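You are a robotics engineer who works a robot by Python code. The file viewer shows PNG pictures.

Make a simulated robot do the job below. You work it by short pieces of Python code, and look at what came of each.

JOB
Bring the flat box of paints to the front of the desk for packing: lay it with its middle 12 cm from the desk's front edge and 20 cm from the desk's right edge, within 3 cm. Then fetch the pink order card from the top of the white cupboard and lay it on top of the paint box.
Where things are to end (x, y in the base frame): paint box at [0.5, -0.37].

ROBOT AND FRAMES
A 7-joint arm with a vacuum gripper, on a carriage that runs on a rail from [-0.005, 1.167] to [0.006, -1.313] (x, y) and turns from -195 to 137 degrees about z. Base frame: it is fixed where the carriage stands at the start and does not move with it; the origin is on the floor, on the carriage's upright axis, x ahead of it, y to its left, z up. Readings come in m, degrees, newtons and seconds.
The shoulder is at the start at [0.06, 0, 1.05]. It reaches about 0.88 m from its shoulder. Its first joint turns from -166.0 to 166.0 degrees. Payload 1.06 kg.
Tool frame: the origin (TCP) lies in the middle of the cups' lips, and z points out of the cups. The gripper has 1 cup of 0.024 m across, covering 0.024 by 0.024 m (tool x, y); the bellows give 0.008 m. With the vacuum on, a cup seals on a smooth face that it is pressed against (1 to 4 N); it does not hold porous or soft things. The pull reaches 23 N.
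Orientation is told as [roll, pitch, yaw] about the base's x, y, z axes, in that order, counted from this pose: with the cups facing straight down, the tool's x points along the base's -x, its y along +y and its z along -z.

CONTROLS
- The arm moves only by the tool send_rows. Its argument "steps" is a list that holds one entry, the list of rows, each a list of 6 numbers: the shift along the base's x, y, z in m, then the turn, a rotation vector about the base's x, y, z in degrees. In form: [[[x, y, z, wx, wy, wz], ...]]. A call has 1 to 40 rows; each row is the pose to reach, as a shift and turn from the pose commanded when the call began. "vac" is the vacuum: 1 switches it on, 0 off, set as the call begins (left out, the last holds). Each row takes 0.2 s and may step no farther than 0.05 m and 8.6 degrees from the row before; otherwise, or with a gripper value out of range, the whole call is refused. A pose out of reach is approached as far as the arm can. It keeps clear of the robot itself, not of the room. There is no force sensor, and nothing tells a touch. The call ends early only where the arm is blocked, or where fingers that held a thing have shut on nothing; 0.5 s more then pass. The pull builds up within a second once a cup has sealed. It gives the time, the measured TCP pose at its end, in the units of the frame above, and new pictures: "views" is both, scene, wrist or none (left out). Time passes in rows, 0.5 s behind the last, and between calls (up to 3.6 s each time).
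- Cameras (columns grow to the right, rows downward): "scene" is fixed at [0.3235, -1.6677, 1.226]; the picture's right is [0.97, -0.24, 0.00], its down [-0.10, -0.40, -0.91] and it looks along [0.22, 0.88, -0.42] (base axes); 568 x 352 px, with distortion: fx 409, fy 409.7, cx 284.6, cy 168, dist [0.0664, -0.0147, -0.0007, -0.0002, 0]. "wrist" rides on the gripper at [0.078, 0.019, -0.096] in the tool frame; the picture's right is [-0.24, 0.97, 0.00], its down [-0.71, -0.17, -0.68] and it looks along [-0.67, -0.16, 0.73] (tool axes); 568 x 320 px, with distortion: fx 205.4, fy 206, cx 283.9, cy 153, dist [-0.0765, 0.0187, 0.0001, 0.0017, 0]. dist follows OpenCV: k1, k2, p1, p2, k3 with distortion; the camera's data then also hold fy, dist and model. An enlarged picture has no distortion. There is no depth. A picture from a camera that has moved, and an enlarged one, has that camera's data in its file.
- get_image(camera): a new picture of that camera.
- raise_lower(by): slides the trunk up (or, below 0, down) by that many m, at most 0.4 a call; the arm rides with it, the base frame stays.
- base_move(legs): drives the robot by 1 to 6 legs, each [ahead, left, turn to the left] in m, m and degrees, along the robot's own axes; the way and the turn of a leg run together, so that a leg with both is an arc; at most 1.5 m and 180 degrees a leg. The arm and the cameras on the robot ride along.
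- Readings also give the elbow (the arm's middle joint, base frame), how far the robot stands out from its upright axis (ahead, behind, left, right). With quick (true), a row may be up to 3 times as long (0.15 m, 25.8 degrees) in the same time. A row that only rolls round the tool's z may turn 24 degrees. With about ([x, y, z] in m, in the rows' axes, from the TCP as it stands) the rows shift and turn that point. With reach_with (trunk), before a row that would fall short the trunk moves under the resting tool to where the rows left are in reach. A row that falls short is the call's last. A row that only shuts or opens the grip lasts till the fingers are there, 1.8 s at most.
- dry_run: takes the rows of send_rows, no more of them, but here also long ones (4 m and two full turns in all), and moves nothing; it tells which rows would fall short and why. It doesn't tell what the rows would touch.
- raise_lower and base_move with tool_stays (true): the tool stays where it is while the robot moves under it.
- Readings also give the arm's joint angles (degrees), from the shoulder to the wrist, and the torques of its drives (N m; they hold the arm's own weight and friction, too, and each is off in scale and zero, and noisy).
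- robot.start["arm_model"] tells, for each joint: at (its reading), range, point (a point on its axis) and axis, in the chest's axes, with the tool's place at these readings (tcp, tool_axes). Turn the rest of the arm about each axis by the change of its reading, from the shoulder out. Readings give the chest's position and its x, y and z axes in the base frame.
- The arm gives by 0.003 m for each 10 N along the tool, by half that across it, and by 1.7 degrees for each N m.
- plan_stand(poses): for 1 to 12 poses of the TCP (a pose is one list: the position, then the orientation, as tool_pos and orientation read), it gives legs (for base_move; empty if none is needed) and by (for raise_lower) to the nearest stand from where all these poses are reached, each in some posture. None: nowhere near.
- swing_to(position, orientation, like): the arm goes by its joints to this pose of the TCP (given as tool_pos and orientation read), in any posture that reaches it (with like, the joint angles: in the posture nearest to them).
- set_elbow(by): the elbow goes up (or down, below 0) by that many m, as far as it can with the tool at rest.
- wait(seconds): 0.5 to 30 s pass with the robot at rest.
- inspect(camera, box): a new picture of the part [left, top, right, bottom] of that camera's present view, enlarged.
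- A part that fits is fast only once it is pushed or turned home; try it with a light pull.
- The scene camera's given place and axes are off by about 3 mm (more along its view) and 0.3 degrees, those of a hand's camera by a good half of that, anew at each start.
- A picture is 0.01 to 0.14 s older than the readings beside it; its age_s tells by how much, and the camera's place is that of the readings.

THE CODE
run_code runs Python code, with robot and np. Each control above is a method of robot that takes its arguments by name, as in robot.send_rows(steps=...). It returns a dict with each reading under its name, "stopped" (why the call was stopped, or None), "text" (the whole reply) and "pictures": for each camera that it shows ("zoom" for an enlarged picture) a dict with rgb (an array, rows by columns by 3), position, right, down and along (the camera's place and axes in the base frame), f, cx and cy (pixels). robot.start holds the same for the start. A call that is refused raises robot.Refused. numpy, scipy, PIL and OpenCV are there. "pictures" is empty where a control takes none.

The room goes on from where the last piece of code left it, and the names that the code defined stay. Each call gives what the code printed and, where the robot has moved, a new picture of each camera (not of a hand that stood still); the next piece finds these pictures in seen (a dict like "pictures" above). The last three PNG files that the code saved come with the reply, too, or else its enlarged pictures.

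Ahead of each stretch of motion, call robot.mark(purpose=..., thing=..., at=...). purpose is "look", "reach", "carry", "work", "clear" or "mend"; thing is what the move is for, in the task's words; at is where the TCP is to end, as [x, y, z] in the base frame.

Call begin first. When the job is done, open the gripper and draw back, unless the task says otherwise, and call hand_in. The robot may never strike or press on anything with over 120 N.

Request:
begin()

```text
The code runs in /workdir/runs/start0.
time_s: 0.0
tool_pos: [0.2648, -0.3375, 1.0081]
orientation: [-0.1, 0.0, 0.0]
joint angles: [54.4, 8.8, -4.7, 115.5, 0.8, 55.7, -59.5]
joint torques: [0.16, -9.69, -0.32, -4.73, -0.05, -0.12, -0.02]
elbow: [0.1059, -0.0727, 1.3713]
trunk travel left (down, up): [-0.457, 0.133]
robot x, y, heading: [0.0008, 0.0023, -0.0]
stands out: [0.319, 0.223, 1.378, 1.523]
chest position: [-0.001, 0.0002, 1.0505]
chest axes: [[1.0, 0.0, 0.0], [0.0, 1.0, 0.0], [0.0, 0.0, 1.0]]
at 0 s; pictures: scene, wrist
```

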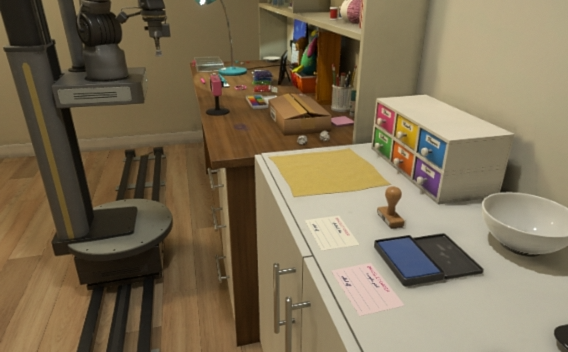

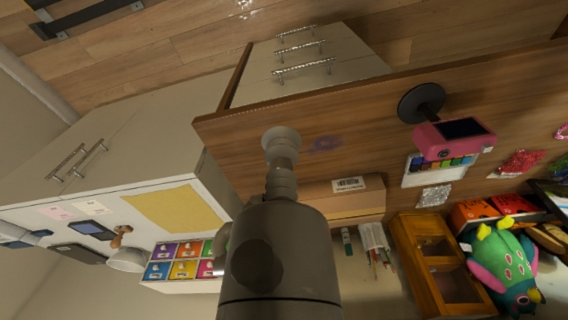

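```python
import numpy as np, cv2
from PIL import Image
s=robot.start
print({k:v for k,v in s.items() if k not in('pictures',)})
for c,p in s['pictures'].items():
    print(c,{k:v for k,v in p.items() if k!='rgb'})
def save(p,n,sc=1):
    im=Image.fromarray(np.asarray(p['rgb']).astype(np.uint8))
    if sc!=1: im=im.resize((im.width*sc,im.height*sc),Image.LANCZOS)
    im.save(n)
S0=s['pictures']['scene'];W0=s['pictures']['wrist']
save(S0,'s0.png',3);save(W0,'w0.png',3)
z=robot.inspect(camera='scene',box=[180,50,370,170]); print(z['text'])
Z1=z['pictures']['zoom'];print({k:v for k,v in Z1.items() if k!='rgb'},Z1['rgb'].shape)
save(Z1,'z1.png',2)
```

```text
{'stopped': None, 'text': 'time_s: 0.0\ntool_pos: [0.2648, -0.3375, 1.0081]\norientation: [-0.1, 0.0, 0.0]\njoint angles: [54.4, 8.8, -4.7, 115.5, 0.8, 55.7, -59.5]\njoint torques: [0.16, -9.69, -0.32, -4.73, -0.05, -0.12, -0.02]\nelbow: [0.1059, -0.0727, 1.3713]\ntrunk travel left (down, up): [-0.457, 0.133]\nrobot x, y, heading: [0.0008, 0.0023, -0.0]\nstands out: [0.319, 0.223, 1.378, 1.523]\nchest position: [-0.001, 0.0002, 1.0505]\nchest axes: [[1.0, 0.0, 0.0], [0.0, 1.0, 0.0], [0.0, 0.0, 1.0]]', 'time_s': 0.0, 'tool_pos': [0.2648, -0.3375, 1.0081], 'orientation': [-0.1, 0.0, 0.0], 'joint angles': [54.4, 8.8, -4.7, 115.5, 0.8, 55.7, -59.5], 'joint torques': [0.16, -9.69, -0.32, -4.73, -0.05, -0.12, -0.02], 'elbow': [0.1059, -0.0727, 1.3713], 'trunk travel left (down, up)': [-0.457, 0.133], 'robot x, y, heading': [0.0008, 0.0023, -0.0], 'stands out': [0.319, 0.223, 1.378, 1.523], 'chest position': [-0.001, 0.0002, 1.0505], 'chest axes': [[1.0, 0.0, 0.0], [0.0, 1.0, 0.0], [0.0, 0.0, 1.0]], 'arm_model': {'at': [54.44, 8.78, -4.67, 115.54, 0.84, 55.7, -59.52], 'range': [[-164.0, 164.0], [-84.0, 118.0], [-147.0, 147.0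], [2.0, 147.0], [-164.0, 164.0], [-115.0, 115.0], [-172.0, 172.0]], 'point': [[0.06, 0.0, -0.1637], [0.06, 0.0, 0.0], [0.0688, -0.0123, 0.0982], [0.1082, -0.0725, 0.3219], [0.1658, -0.1694, 0.2897], [0.2648, -0.3378, 0.1565], [0.2648, -0.3378, 0.0865]], 'axis': [[0.0, 0.0, -1.0], [0.8135, 0.5816, 0.0], [0.0888, -0.1241, 0.9883], [0.8576, 0.5142, -0.0124], [0.4188, -0.7121, -0.5634], [0.8618, 0.5072, -0.0004], [-0.0003, -0.0003, -1.0]], 'slides': [False, False, False, False, False, False, False], 'tcp': [0.2648, -0.3378, -0.0415], 'tool_axes': [[-1.0, 0.0001, 0.0003], [0.0001, 1.0, -0.0003], [-0.0003, -0.0003, -1.0]]}}
scene {'position': array([ 0.3235, -1.6677,  1.226 ]), 'right': array([ 0.9707, -0.2404,  0.    ]), 'down': array([-0.1   , -0.4036, -0.9095]), 'along': array([ 0.2187,  0.8828, -0.4158]), 'f': 409.0, 'cx': 284.6, 'cy': 168.0, 'fy': 409.7, 'dist': array([ 0.0664, -0.0147, -0.0007, -0.0002,  0.    ]), 'model': 'radial', 'age_s': 0.082}
wrist {'position': array([ 0.1858, -0.3197,  1.1023]), 'right': array([ 2.358e-01,  9.718e-01, -2.000e-04]), 'down': array([ 0.7085, -0.1717,  0.6845]), 'along': array([ 0.6652, -0.1616, -0.729 ]), 'f': 205.4, 'cx': 283.9, 'cy': 153.0, 'fy': 206.0, 'dist': array([-0.0765,  0.0187,  0.0001,  0.0017,  0.    ]), 'model': 'radial', 'age_s': 0.093}
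2.95 times; it has an f, cx and cy of its own
{'position': array([ 0.3235, -1.6677,  1.226 ]), 'right': array([ 0.9707, -0.2404,  0.    ]), 'down': array([-0.1   , -0.4036, -0.9095]), 'along': array([ 0.2187,  0.8828, -0.4158]), 'f': 1205.7, 'cx': 312.0, 'cy': 345.0, 'age_s': 0.082} (351, 568, 3)
at 0 s; pictures: s0.png, w0.png, z1.png
```

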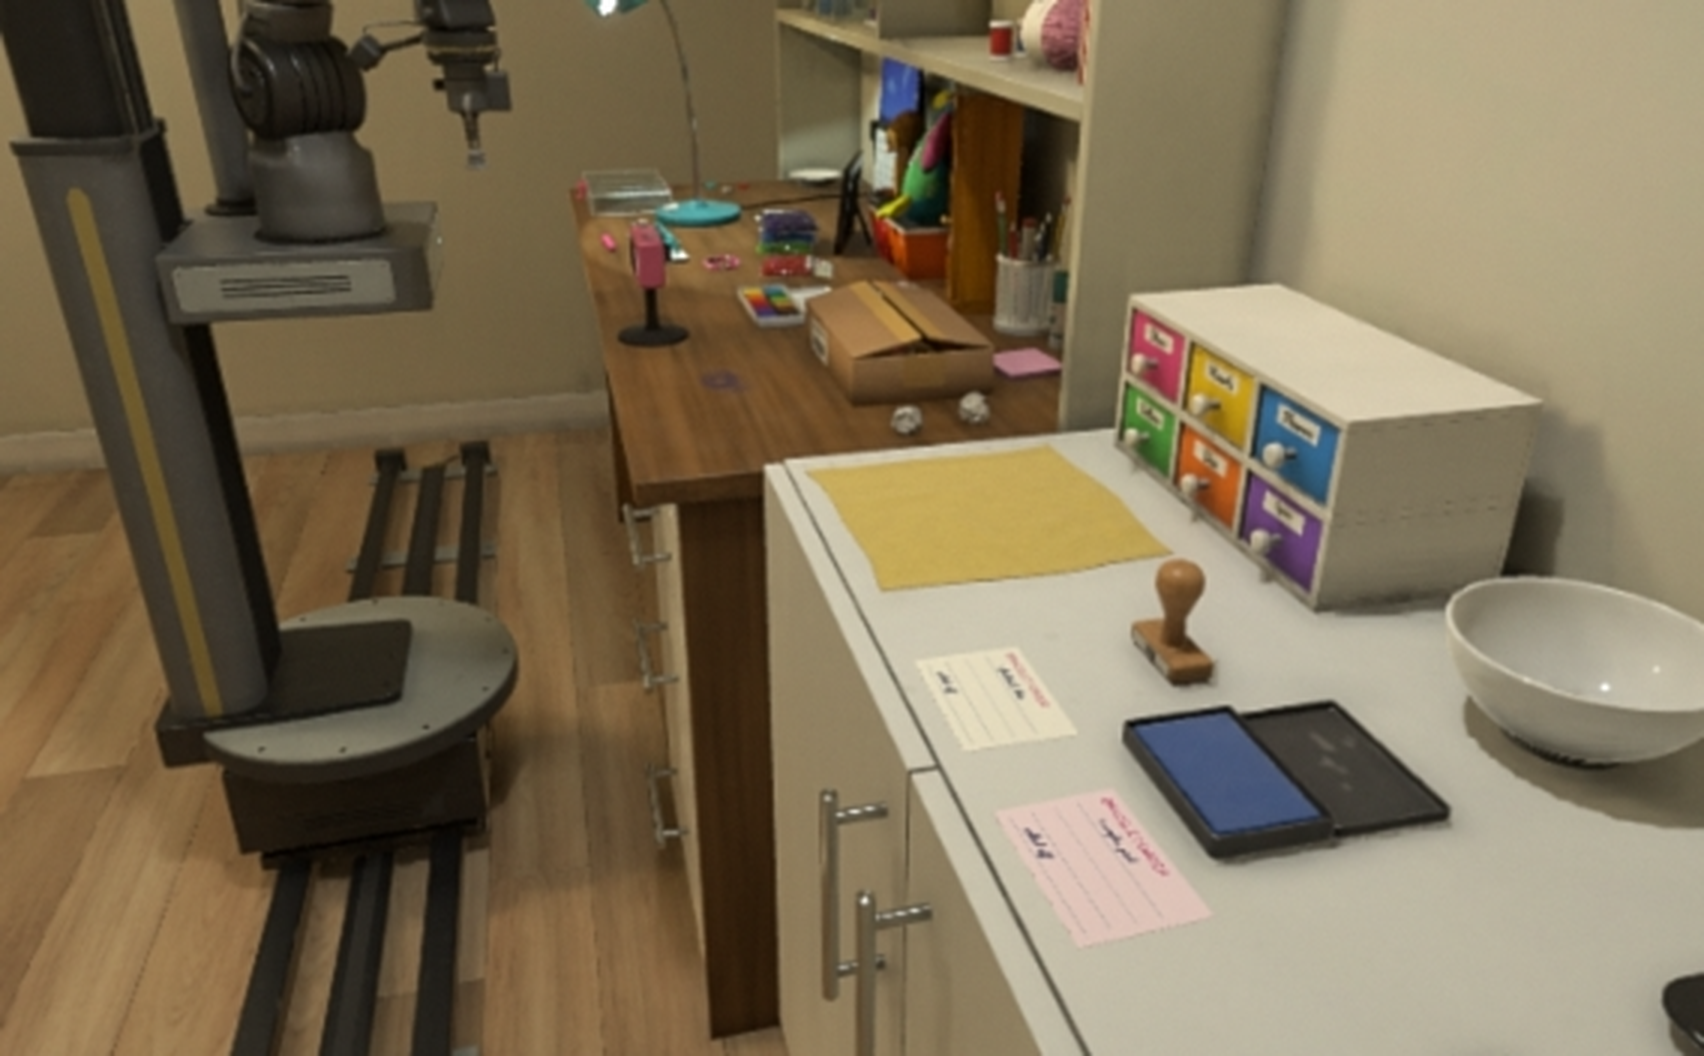

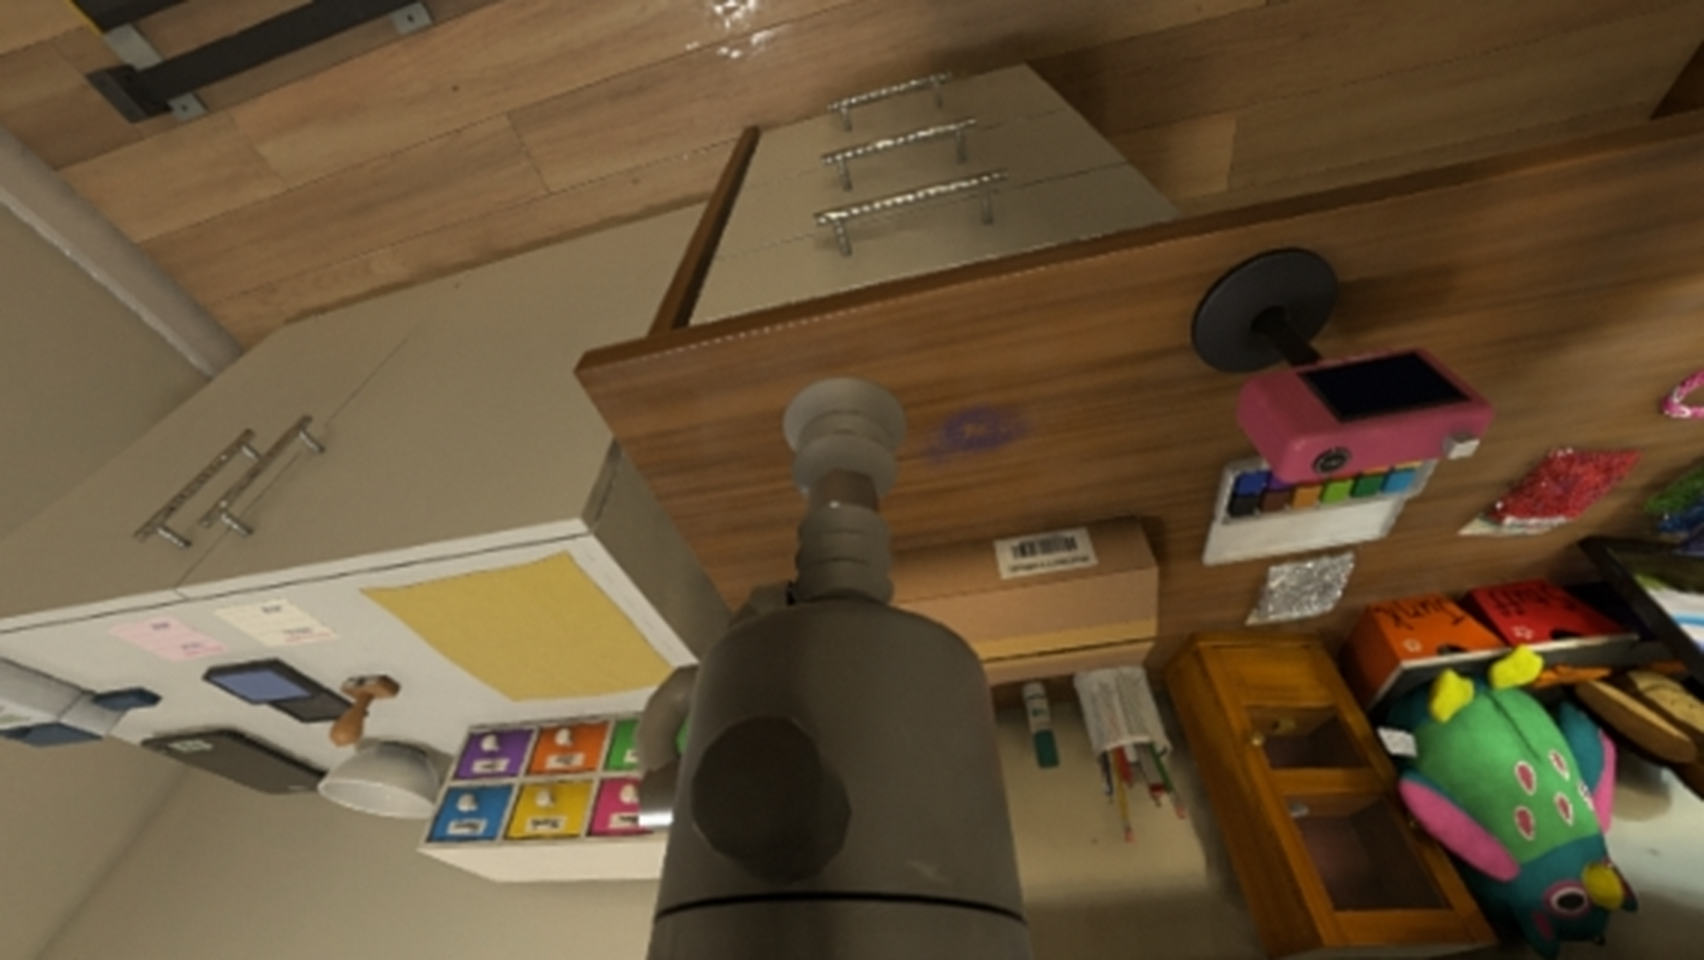

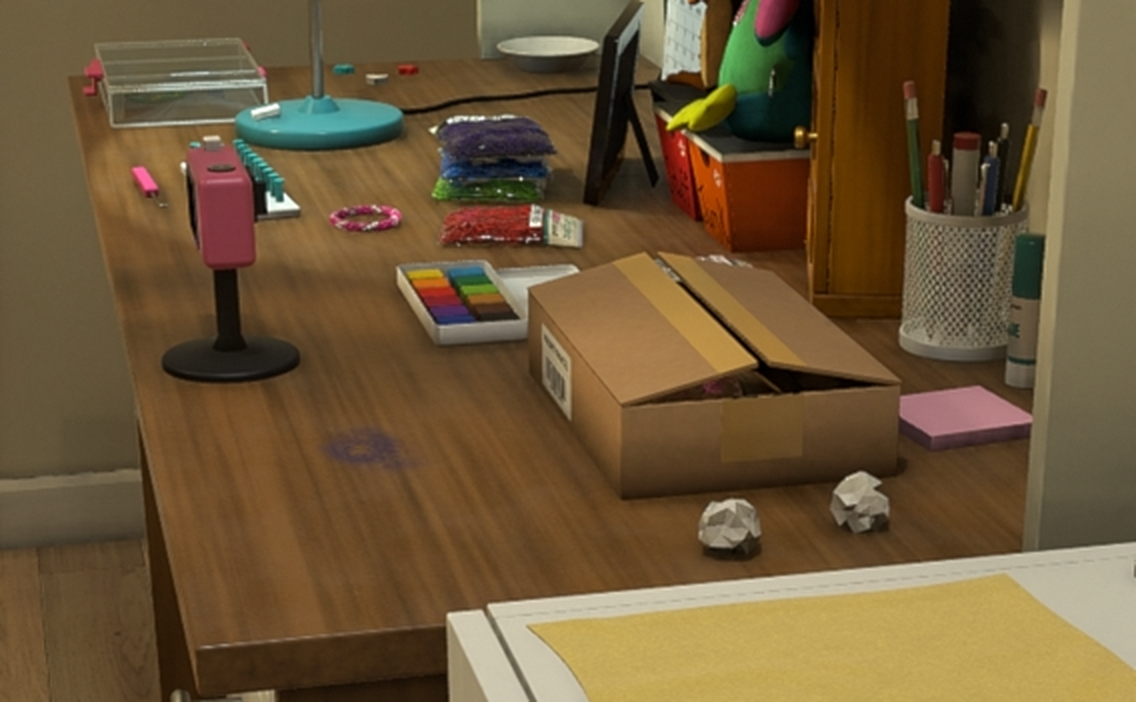

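```python
def zoom(cam,box,n,sc=2):
    z=robot.inspect(camera=cam,box=box)['pictures']['zoom'];save(z,n,sc)
    print(n,{k:v for k,v in z.items() if k in('f','cx','cy')},z['rgb'].shape);return z
Z2=zoom('scene',[225,80,305,130],'z2.png',3)
Z3=zoom('wrist',[385,135,495,205],'z3.png',3)
Z4=zoom('wrist',[370,70,568,220],'z4.png',3)
```

```text
z2.png {'f': 2887.3, 'cx': 421.8, 'cy': 618.0} (351, 568, 3)
z3.png {'f': 880.0, 'cx': -418.0, 'cy': 82.1} (319, 568, 3)
z4.png {'f': 406.9, 'cx': -73.6, 'cy': 176.4} (319, 568, 3)
at 0 s; pictures: z2.png, z3.png, z4.png
```

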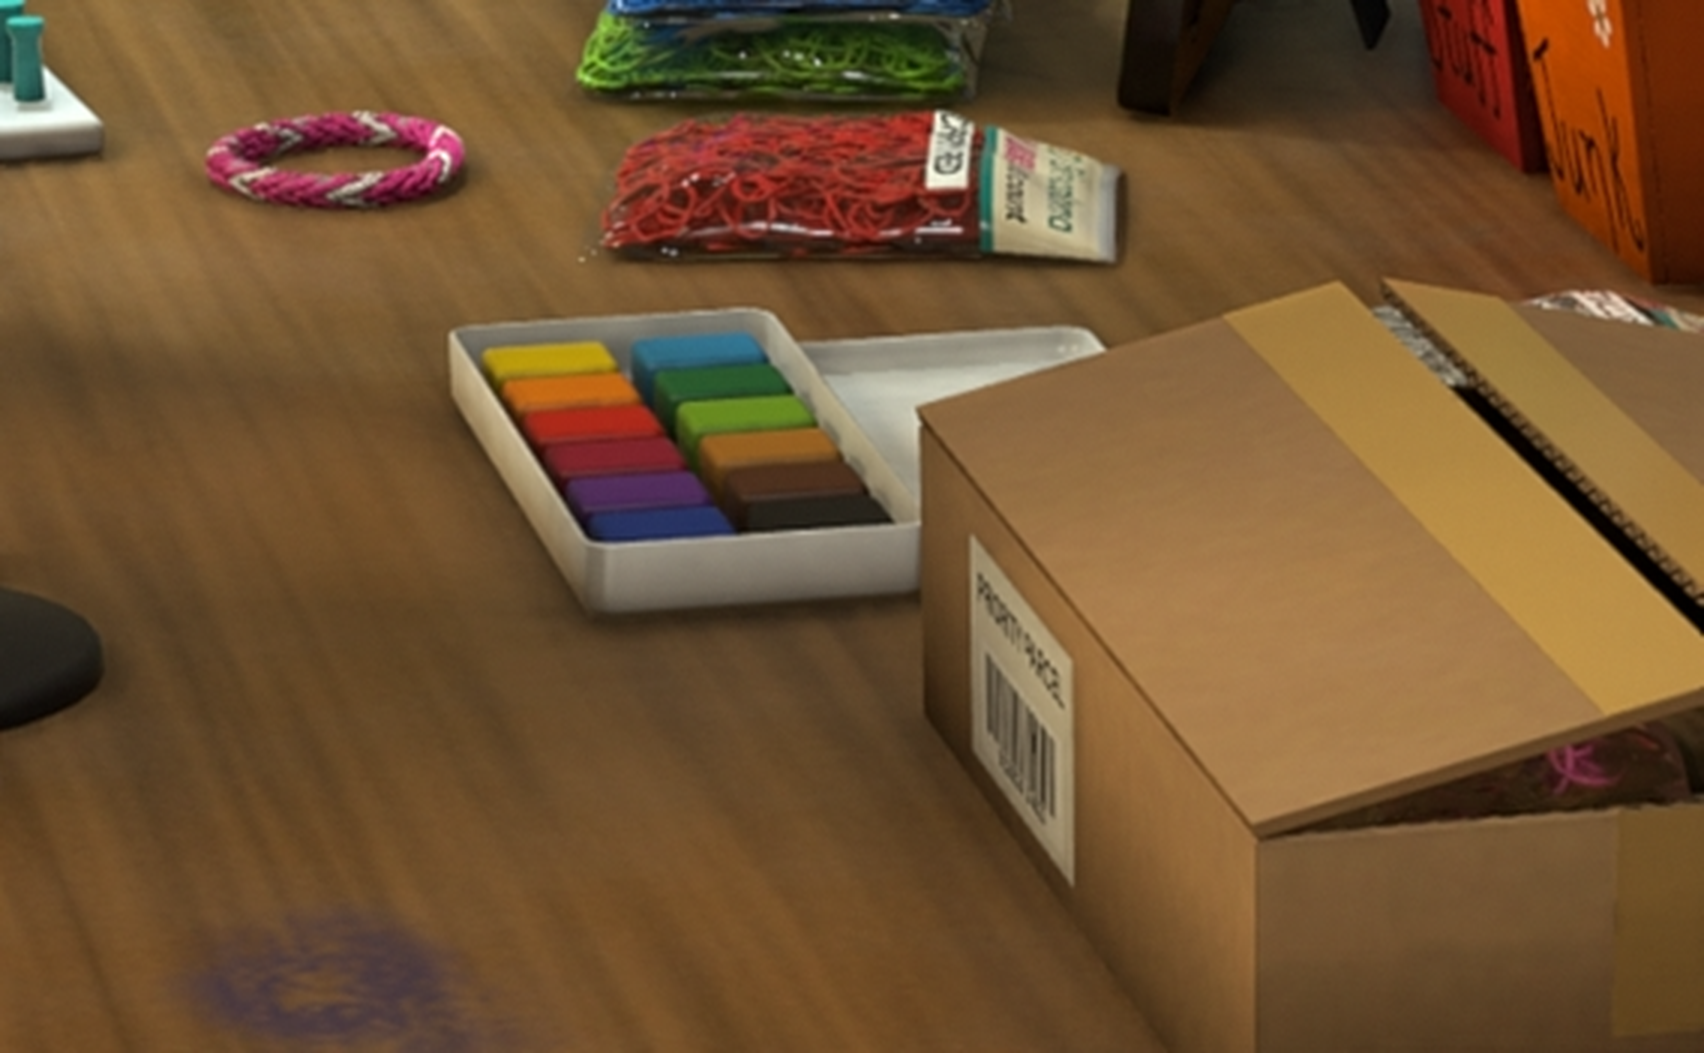

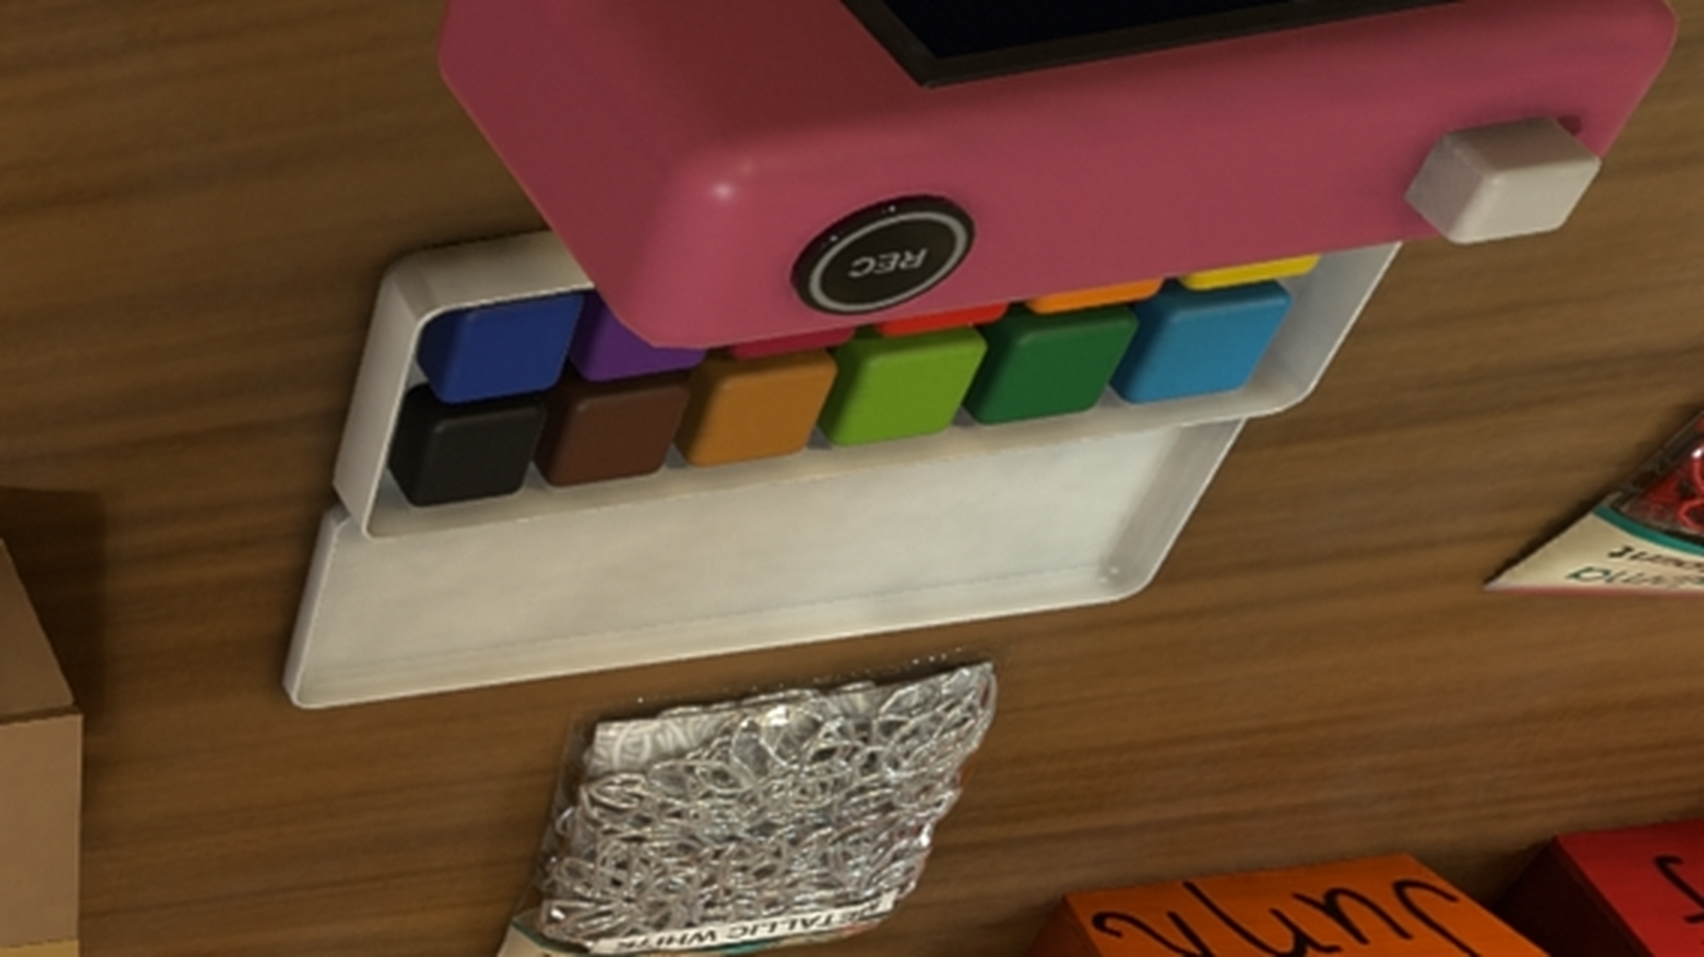

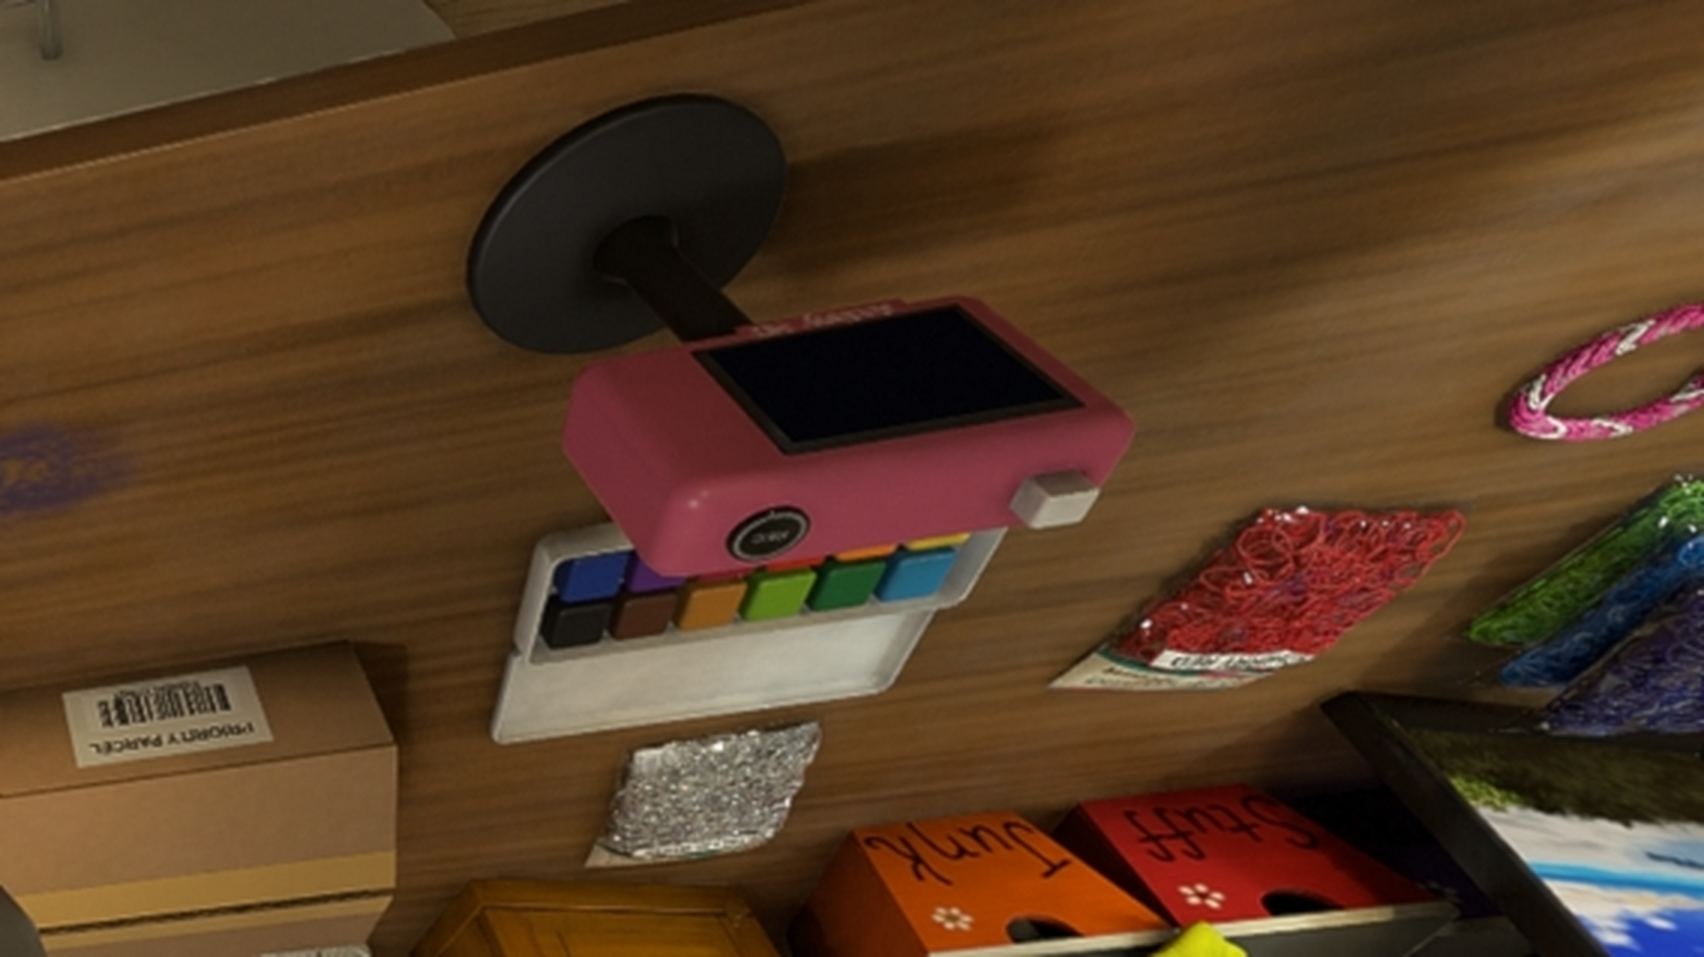

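```python
def ray(p,u,v,sc=1):
    u=(u+0.5)/sc-0.5; v=(v+0.5)/sc-0.5
    f=p['f'];fy=p.get('fy',f)
    if 'dist' in p and p['dist'] is not None:
        K=np.array([[f,0,p['cx']],[0,fy,p['cy']],[0,0,1]])
        x,y=cv2.undistortPointsIter(np.array([[[u,v]]],float),K,np.array(p['dist']),None,None,(3,100,1e-9))[0,0]
    else: x,y=(u-p['cx'])/f,(v-p['cy'])/fy
    d=np.array(p['right'])*x+np.array(p['down'])*y+np.array(p['along'])
    return np.array(p['position']),d/np.linalg.norm(d)
def tri(*rs):
    A=np.zeros((3,3));b=np.zeros(3)
    for o,d in rs:
        M=np.eye(3)-np.outer(d,d);A+=M;b+=M@o
    X=np.linalg.solve(A,b)
    return X.round(4),[round(float(np.linalg.norm(np.cross(X-o,d))),4) for o,d in rs]
def onz(r,z):
    o,d=r;return (o+d*(z-o[2])/d[2]).round(4)
def proj(p,X,sc=1):
    d=np.array(X)-p['position'];c=np.array([d@p['right'],d@p['down'],d@p['along']])
    f=p['f'];fy=p.get('fy',f)
    K=np.array([[f,0,p['cx']],[0,fy,p['cy']],[0,0,1]])
    uv=cv2.projectPoints(c.reshape(1,1,3),np.zeros(3),np.zeros(3),K,np.array(p.get('dist',np.zeros(5))))[0][0,0]
    return (uv+0.5)*sc-0.5
print('desk corner',tri(ray(Z1,197,650,2),ray(W0,578,372,3)))
print('box rim near-front',tri(ray(Z2,595,545,3),ray(Z3,425,318,3)))
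print('box bottom near-front',tri(ray(Z2,595,612,3),ray(Z3,392,262,3)))
print('box rim far-back',tri(ray(Z2,765,310,3),ray(Z3,1300,405,3)))
print('lid far-back',tri(ray(Z2,1085,328,3),ray(Z3,1135,595,3)))
print('lightblue',tri(ray(Z2,698,348,3),ray(Z3,1205,345,3)))
print('lightgreen',tri(ray(Z2,745,412,3),ray(Z3,908,388,3)))
print('brown',tri(ray(Z2,790,478,3),ray(Z3,615,435,3)))
print('stain',tri(ray(Z2,330,990,3),ray(W0,975,430,3)))
print('cupboard corner',tri(ray(S0,768,466,3),ray(W0,582,520,3)))
Z5=zoom('scene',[180,45,260,95],'z5.png',2)
Z6=zoom('wrist',[0,180,160,280],'z6.png',3)
Z7=zoom('scene',[295,205,445,325],'z7.png',3)
```

```text
desk corner (array([ 0.3797, -0.5647,  0.7516]), [0.001, 0.001])
box rim near-front (array([ 0.5785, -0.1078,  0.7722]), [0.0035, 0.0035])
box bottom near-front (array([ 0.5778, -0.1077,  0.759 ]), [0.0038, 0.0038])
box rim far-back (array([0.6419, 0.0534, 0.7718]), [0.0041, 0.0041])
lid far-back (array([0.7091, 0.0535, 0.7635]), [0.0045, 0.0045])
lightblue (array([0.6237, 0.0331, 0.7698]), [0.0047, 0.0047])
lightgreen (array([ 0.6242, -0.0152,  0.7692]), [0.0047, 0.0047])
brown (array([ 0.6236, -0.0656,  0.7699]), [0.0042, 0.0042])
stain (array([ 0.4991, -0.3009,  0.7554]), [0.0037, 0.0037])
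cupboard corner (array([ 0.4971, -0.6201,  0.7797]), [0.0031, 0.0031])
z5.png {'f': 2892.2, 'cx': 737.8, 'cy': 862.4} (351, 568, 3)
z6.png {'f': 597.6, 'cx': 921.1, 'cy': -80.8} (319, 568, 3)
z7.png {'f': 1208.3, 'cx': 34.1, 'cy': -108.2} (351, 568, 3)
at 0 s; pictures: z5.png, z6.png, z7.png
```

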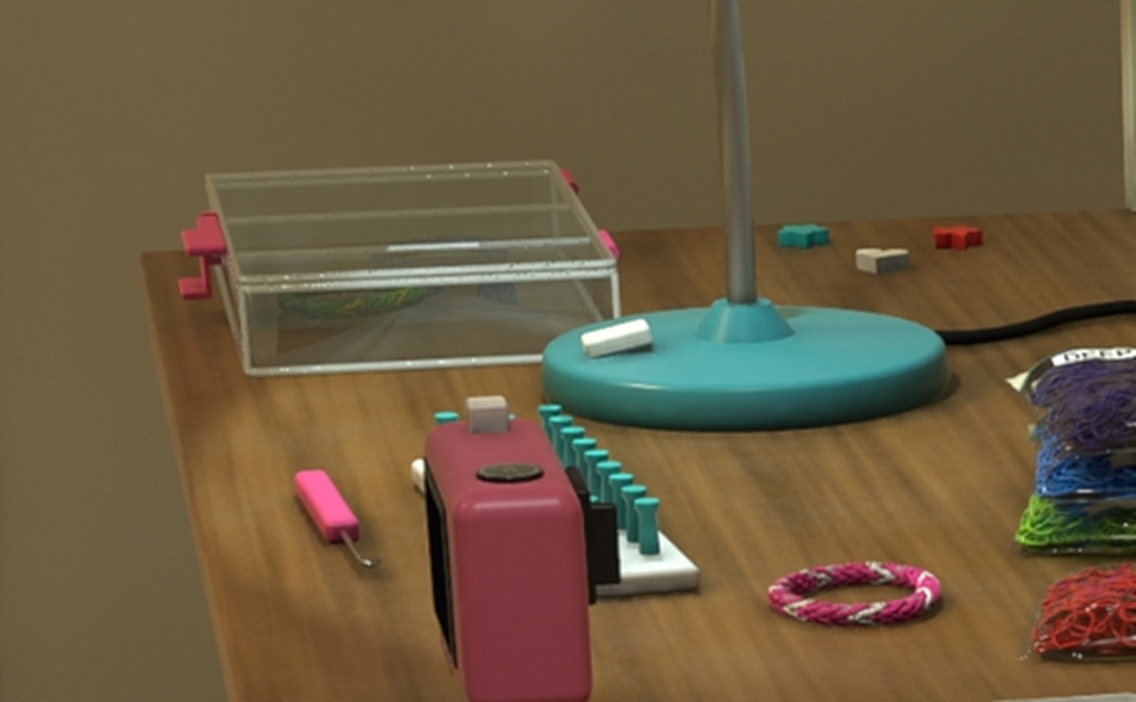

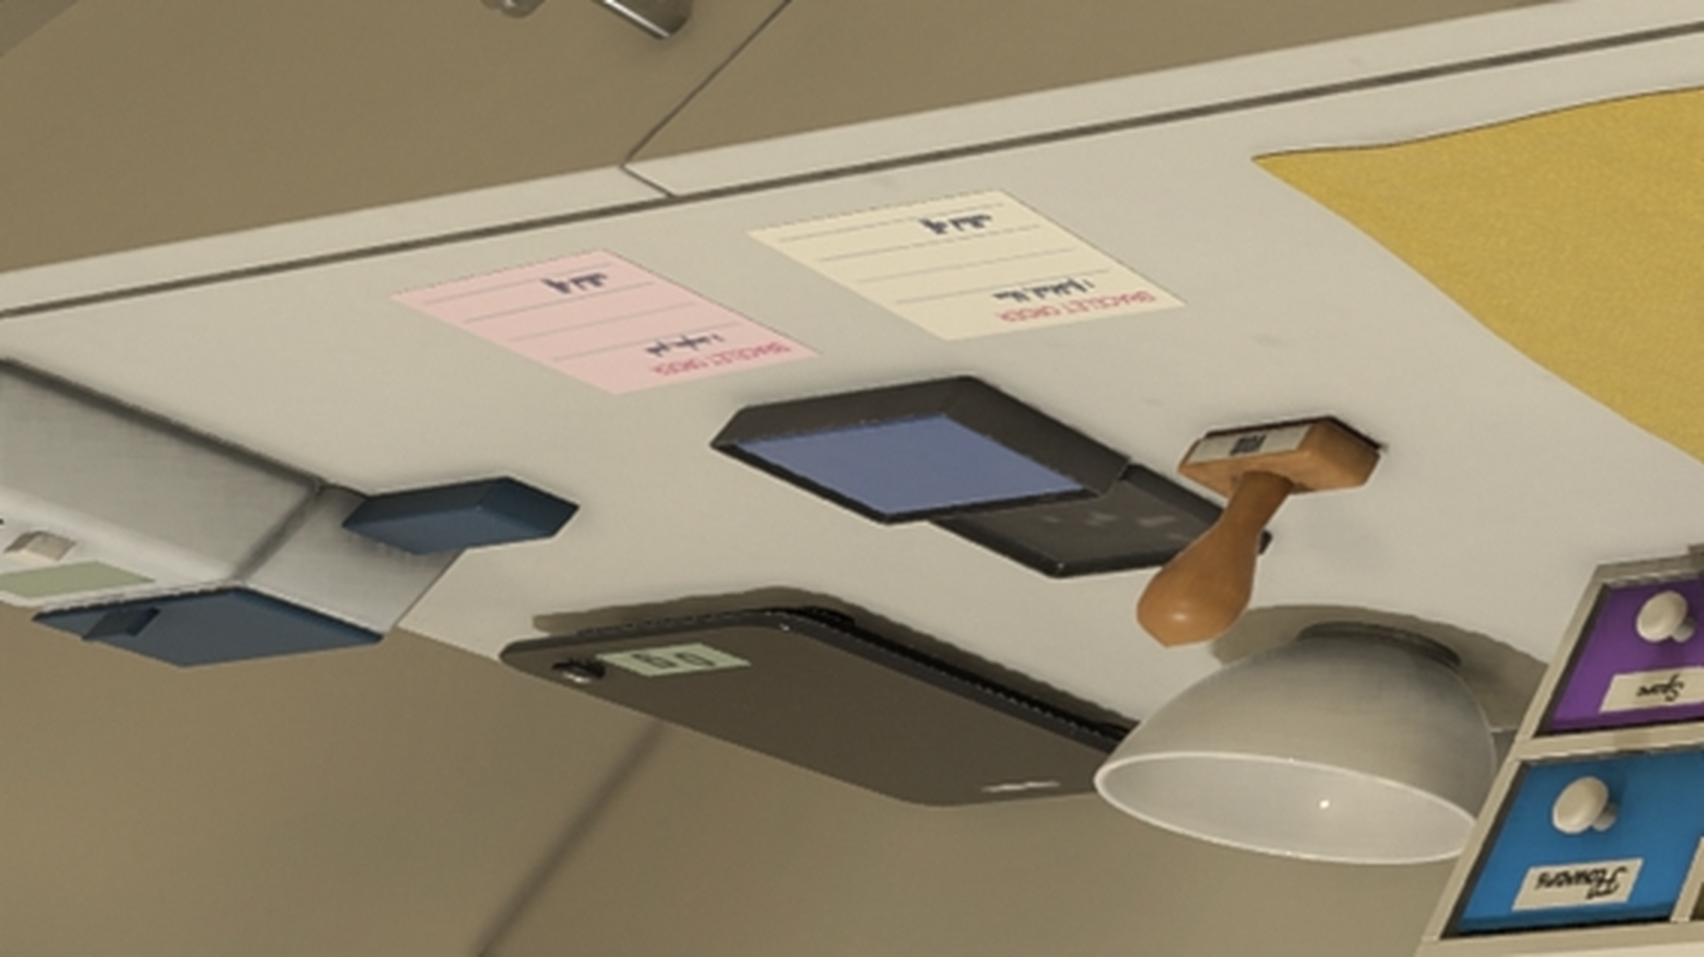

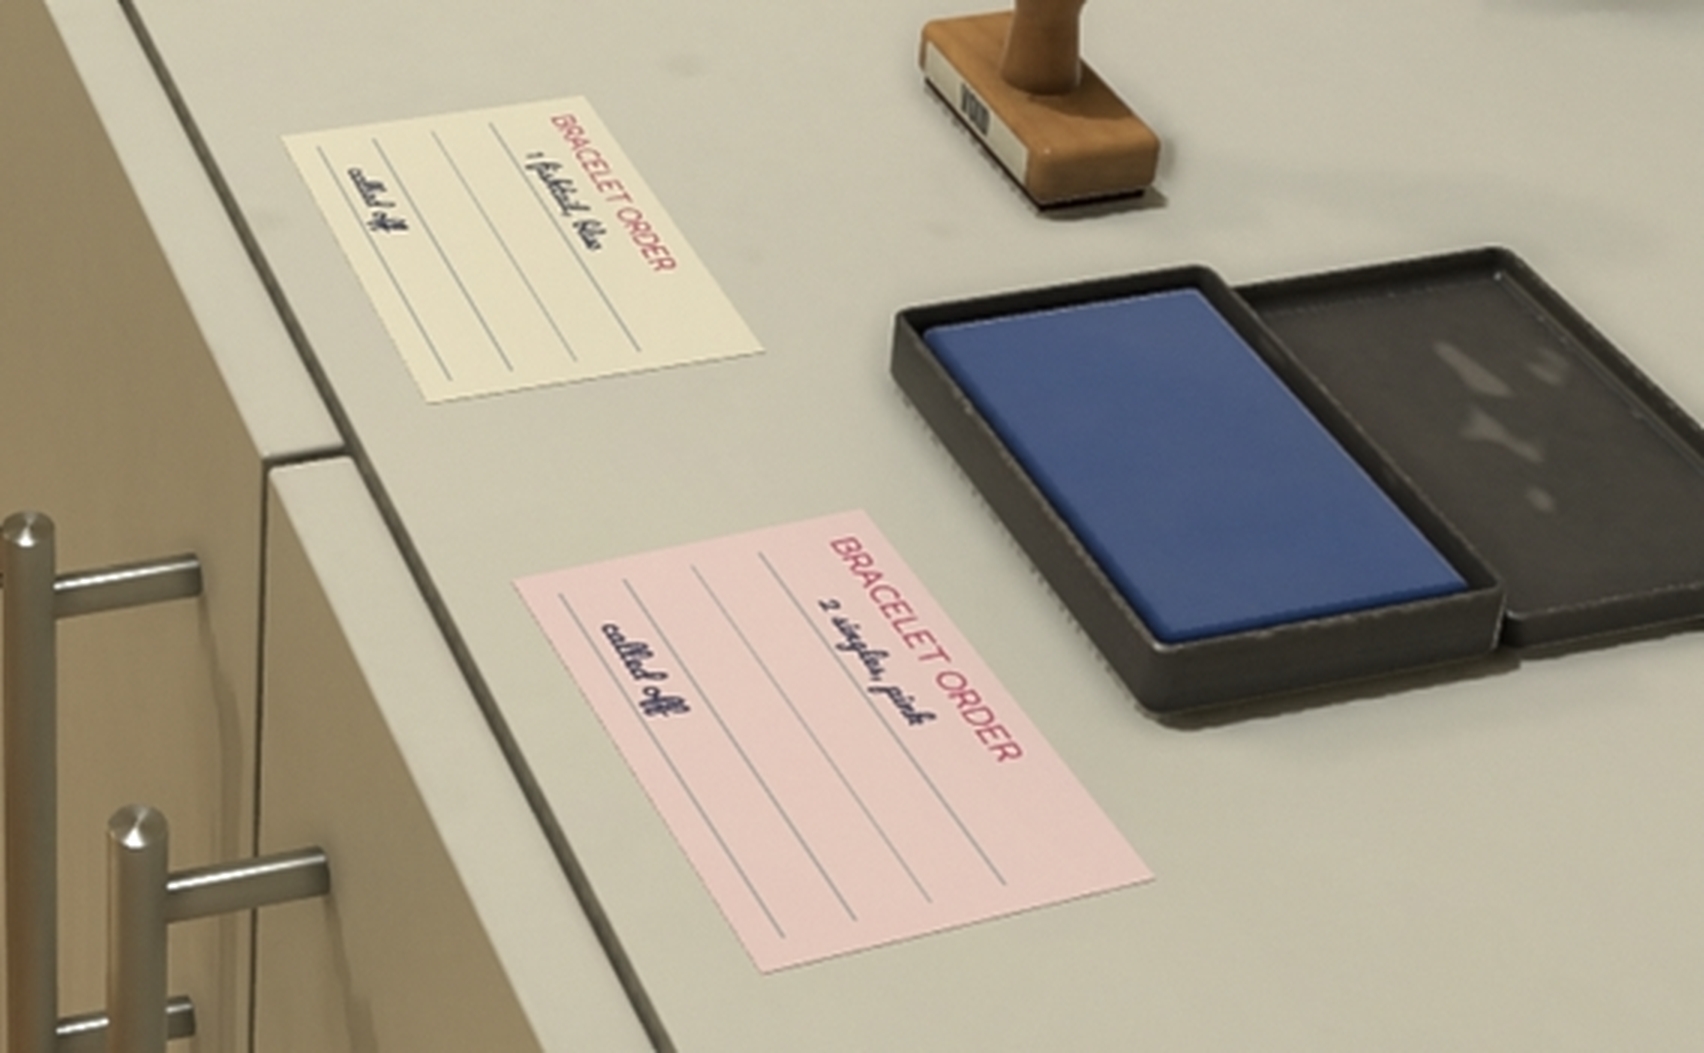

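```python
cs=[(513,581),(862,509),(1155,879),(765,974)];cw=[(603,249),(822,354),(615,394),(389,295)]
for a,b in zip(cs,cw): print('card',tri(ray(Z7,*a,3),ray(Z6,*b,3)),onz(ray(Z7,*a,3),0.78))
print('REC',tri(ray(Z5,510,472,2),ray(Z3,884,256,3)))
print('white btn',tri(ray(Z5,488,400,2),ray(Z3,1530,205,3)))
print('cam base',tri(ray(Z1,230,350,2),ray(Z4,632,240,3)))
print('parcel far-front top',tri(ray(Z2,920,408,3),ray(Z4,395,745,3)))
print('parcel far-front bot',tri(ray(Z2,925,712,3),ray(Z4,350,643,3)))
print('parcel near-front bot',onz(ray(Z1,622,498,2),0.755),'near-back',onz(ray(Z1,897,472,2),0.755))
print('balls',onz(ray(Z1,730,550,2),0.755),onz(ray(Z1,860,528,2),0.755))
print('frame foot',tri(ray(Z2,1122,105,3),ray(Z4,1322,705,3)))
print('wood cabinet',onz(ray(Z1,815,318,2),0.755))
print('hutch far side',onz(ray(Z1,478,58,2),0.755))
print('lamp',onz(ray(Z1,318,130,2),0.755))
print('desk front edge',[onz(ray(Z1,*q,2),0.755) for q in [(70,77),(130,350),(197,650)]])
print(robot.plan_stand(poses=[[0.67,-0.027,0.755,0,0,0],[0.67,-0.027,0.9,0,0,0],[0.53,-0.37,0.755,0,0,0]])['text'])
print(robot.plan_stand(poses=[[0.56,-1.11,0.78,0,0,0],[0.56,-1.11,0.9,0,0,0],[0.48,-0.37,0.77,0,0,0]])['text'])
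print(robot.plan_stand(poses=[[0.56,-1.11,0.78,0,0,0],[0.67,-0.027,0.755,0,0,0],[0.48,-0.37,0.77,0,0,0]])['text'])
Z8=zoom('scene',[100,0,230,80],'z8.png',3)
```

```text
card (array([ 0.5317, -1.1452,  0.7796]), [0.0024, 0.0024]) [ 0.5341 -1.1439  0.78  ]
card (array([ 0.6052, -1.1417,  0.7797]), [0.0028, 0.0028]) [ 0.6083 -1.1395  0.78  ]
card (array([ 0.6113, -1.2466,  0.7791]), [0.0027, 0.0027]) [ 0.6139 -1.2456  0.78  ]
card (array([ 0.5382, -1.2501,  0.7786]), [0.0024, 0.0024]) [ 0.5401 -1.2499  0.78  ]
REC (array([ 0.4401, -0.1357,  0.8915]), [0.0035, 0.0035])
white btn (array([ 0.4401, -0.0772,  0.8983]), [0.0036, 0.0036])
cam base (array([ 0.439 , -0.1079,  0.766 ]), [0.0032, 0.0032])
parcel far-front top (array([ 0.627 , -0.1754,  0.812 ]), [0.0043, 0.0043])
parcel far-front bot (array([ 0.6275, -0.1748,  0.7564]), [0.0031, 0.0031])
parcel near-front bot [ 0.6332 -0.4116  0.755 ] near-back [ 0.8002 -0.4072  0.755 ]
balls [ 0.6701 -0.5048  0.755 ] [ 0.749  -0.4899  0.755 ]
frame foot (array([0.7614, 0.2424, 0.765 ]), [0.0035, 0.0035])
wood cabinet [ 0.8553 -0.0832  0.755 ]
hutch far side [0.8177 0.9984 0.755 ]
lamp [0.5967 0.6531 0.755 ]
desk front edge [array([0.377 , 0.9905, 0.755 ]), array([ 0.3788, -0.0466,  0.755 ]), array([ 0.3803, -0.5715,  0.755 ])]
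legs: [[0.0003, -0.0709, 0.0]]
by: 0.0
legs: [[0.0035, -0.8301, 0.0]]
by: 0.0
legs: None
by: None
z8.png {'f': 1811.8, 'cx': 806.0, 'cy': 733.6} (351, 568, 3)
at 0 s; pictures: scene, wrist, z8.png
```

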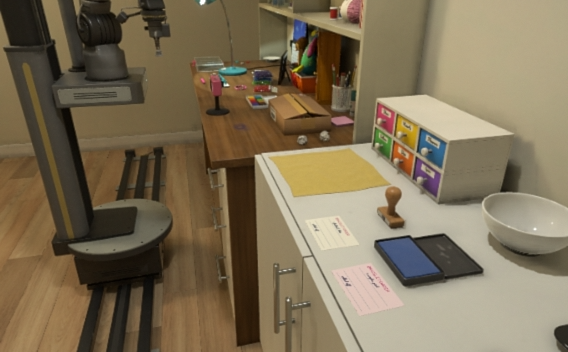

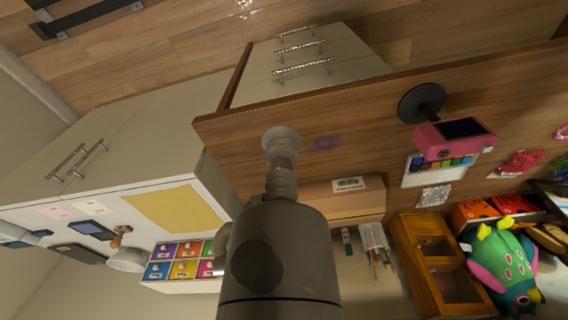

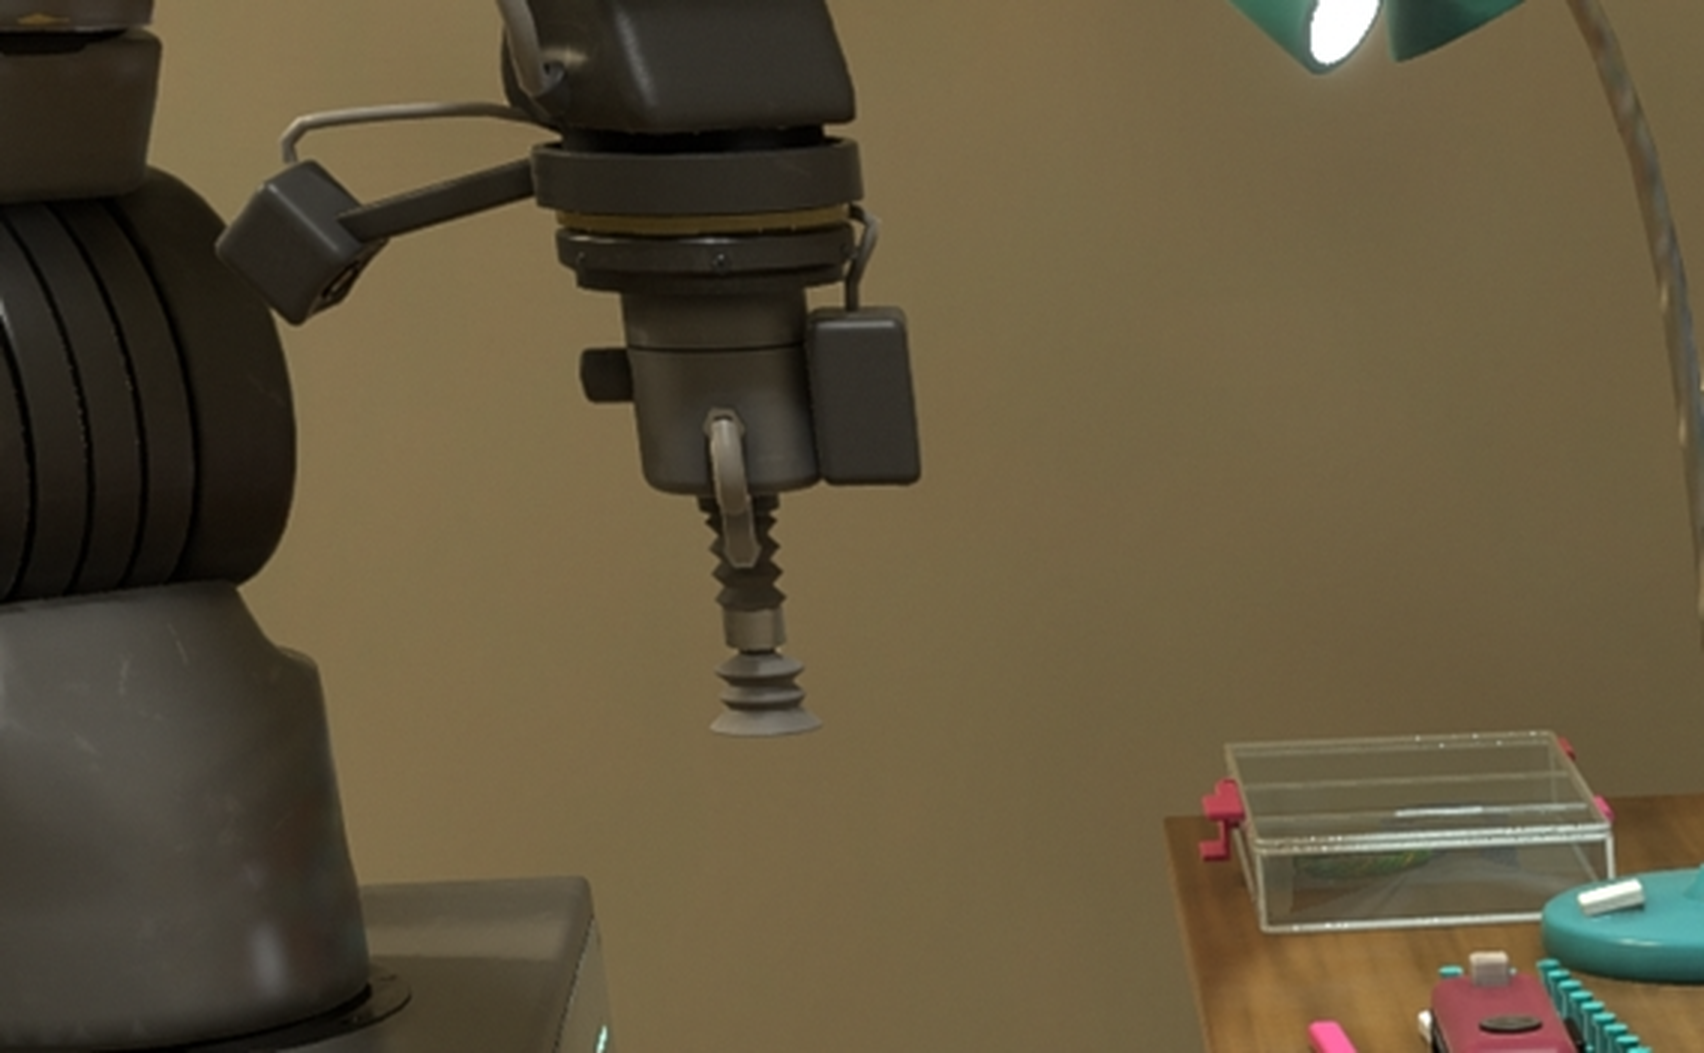

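```python
print(proj(Z8,s['tool_pos'],3), proj(W0,s['tool_pos'],3))
P=np.array(s['tool_pos'])
pts=[[0.5,-0.2,1.0],[0.665,-0.03,0.9],[0.67,-0.027,0.75],[0.67,-0.027,0.88],[0.6,-0.25,0.88],[0.535,-0.37,0.85],[0.535,-0.37,0.75]]
print(robot.dry_run(steps=[[list(np.array(q)-P)+[0,0,0] for q in pts]])['text'])
Z9=zoom('scene',[240,0,400,130],'z9.png',3)
Z10=zoom('wrist',[230,110,340,180],'z10.png',2)
```

```text
[783.42908357 756.98555187] [859.39959285 432.85254639]
every row is in reach
z9.png {'f': 1120.4, 'cx': 187.8, 'cy': 454.1} (351, 568, 3)
z10.png {'f': 931.2, 'cx': 279.2, 'cy': 196.1} (319, 568, 3)
at 0 s; pictures: scene, wrist, z9.png, z10.png
```

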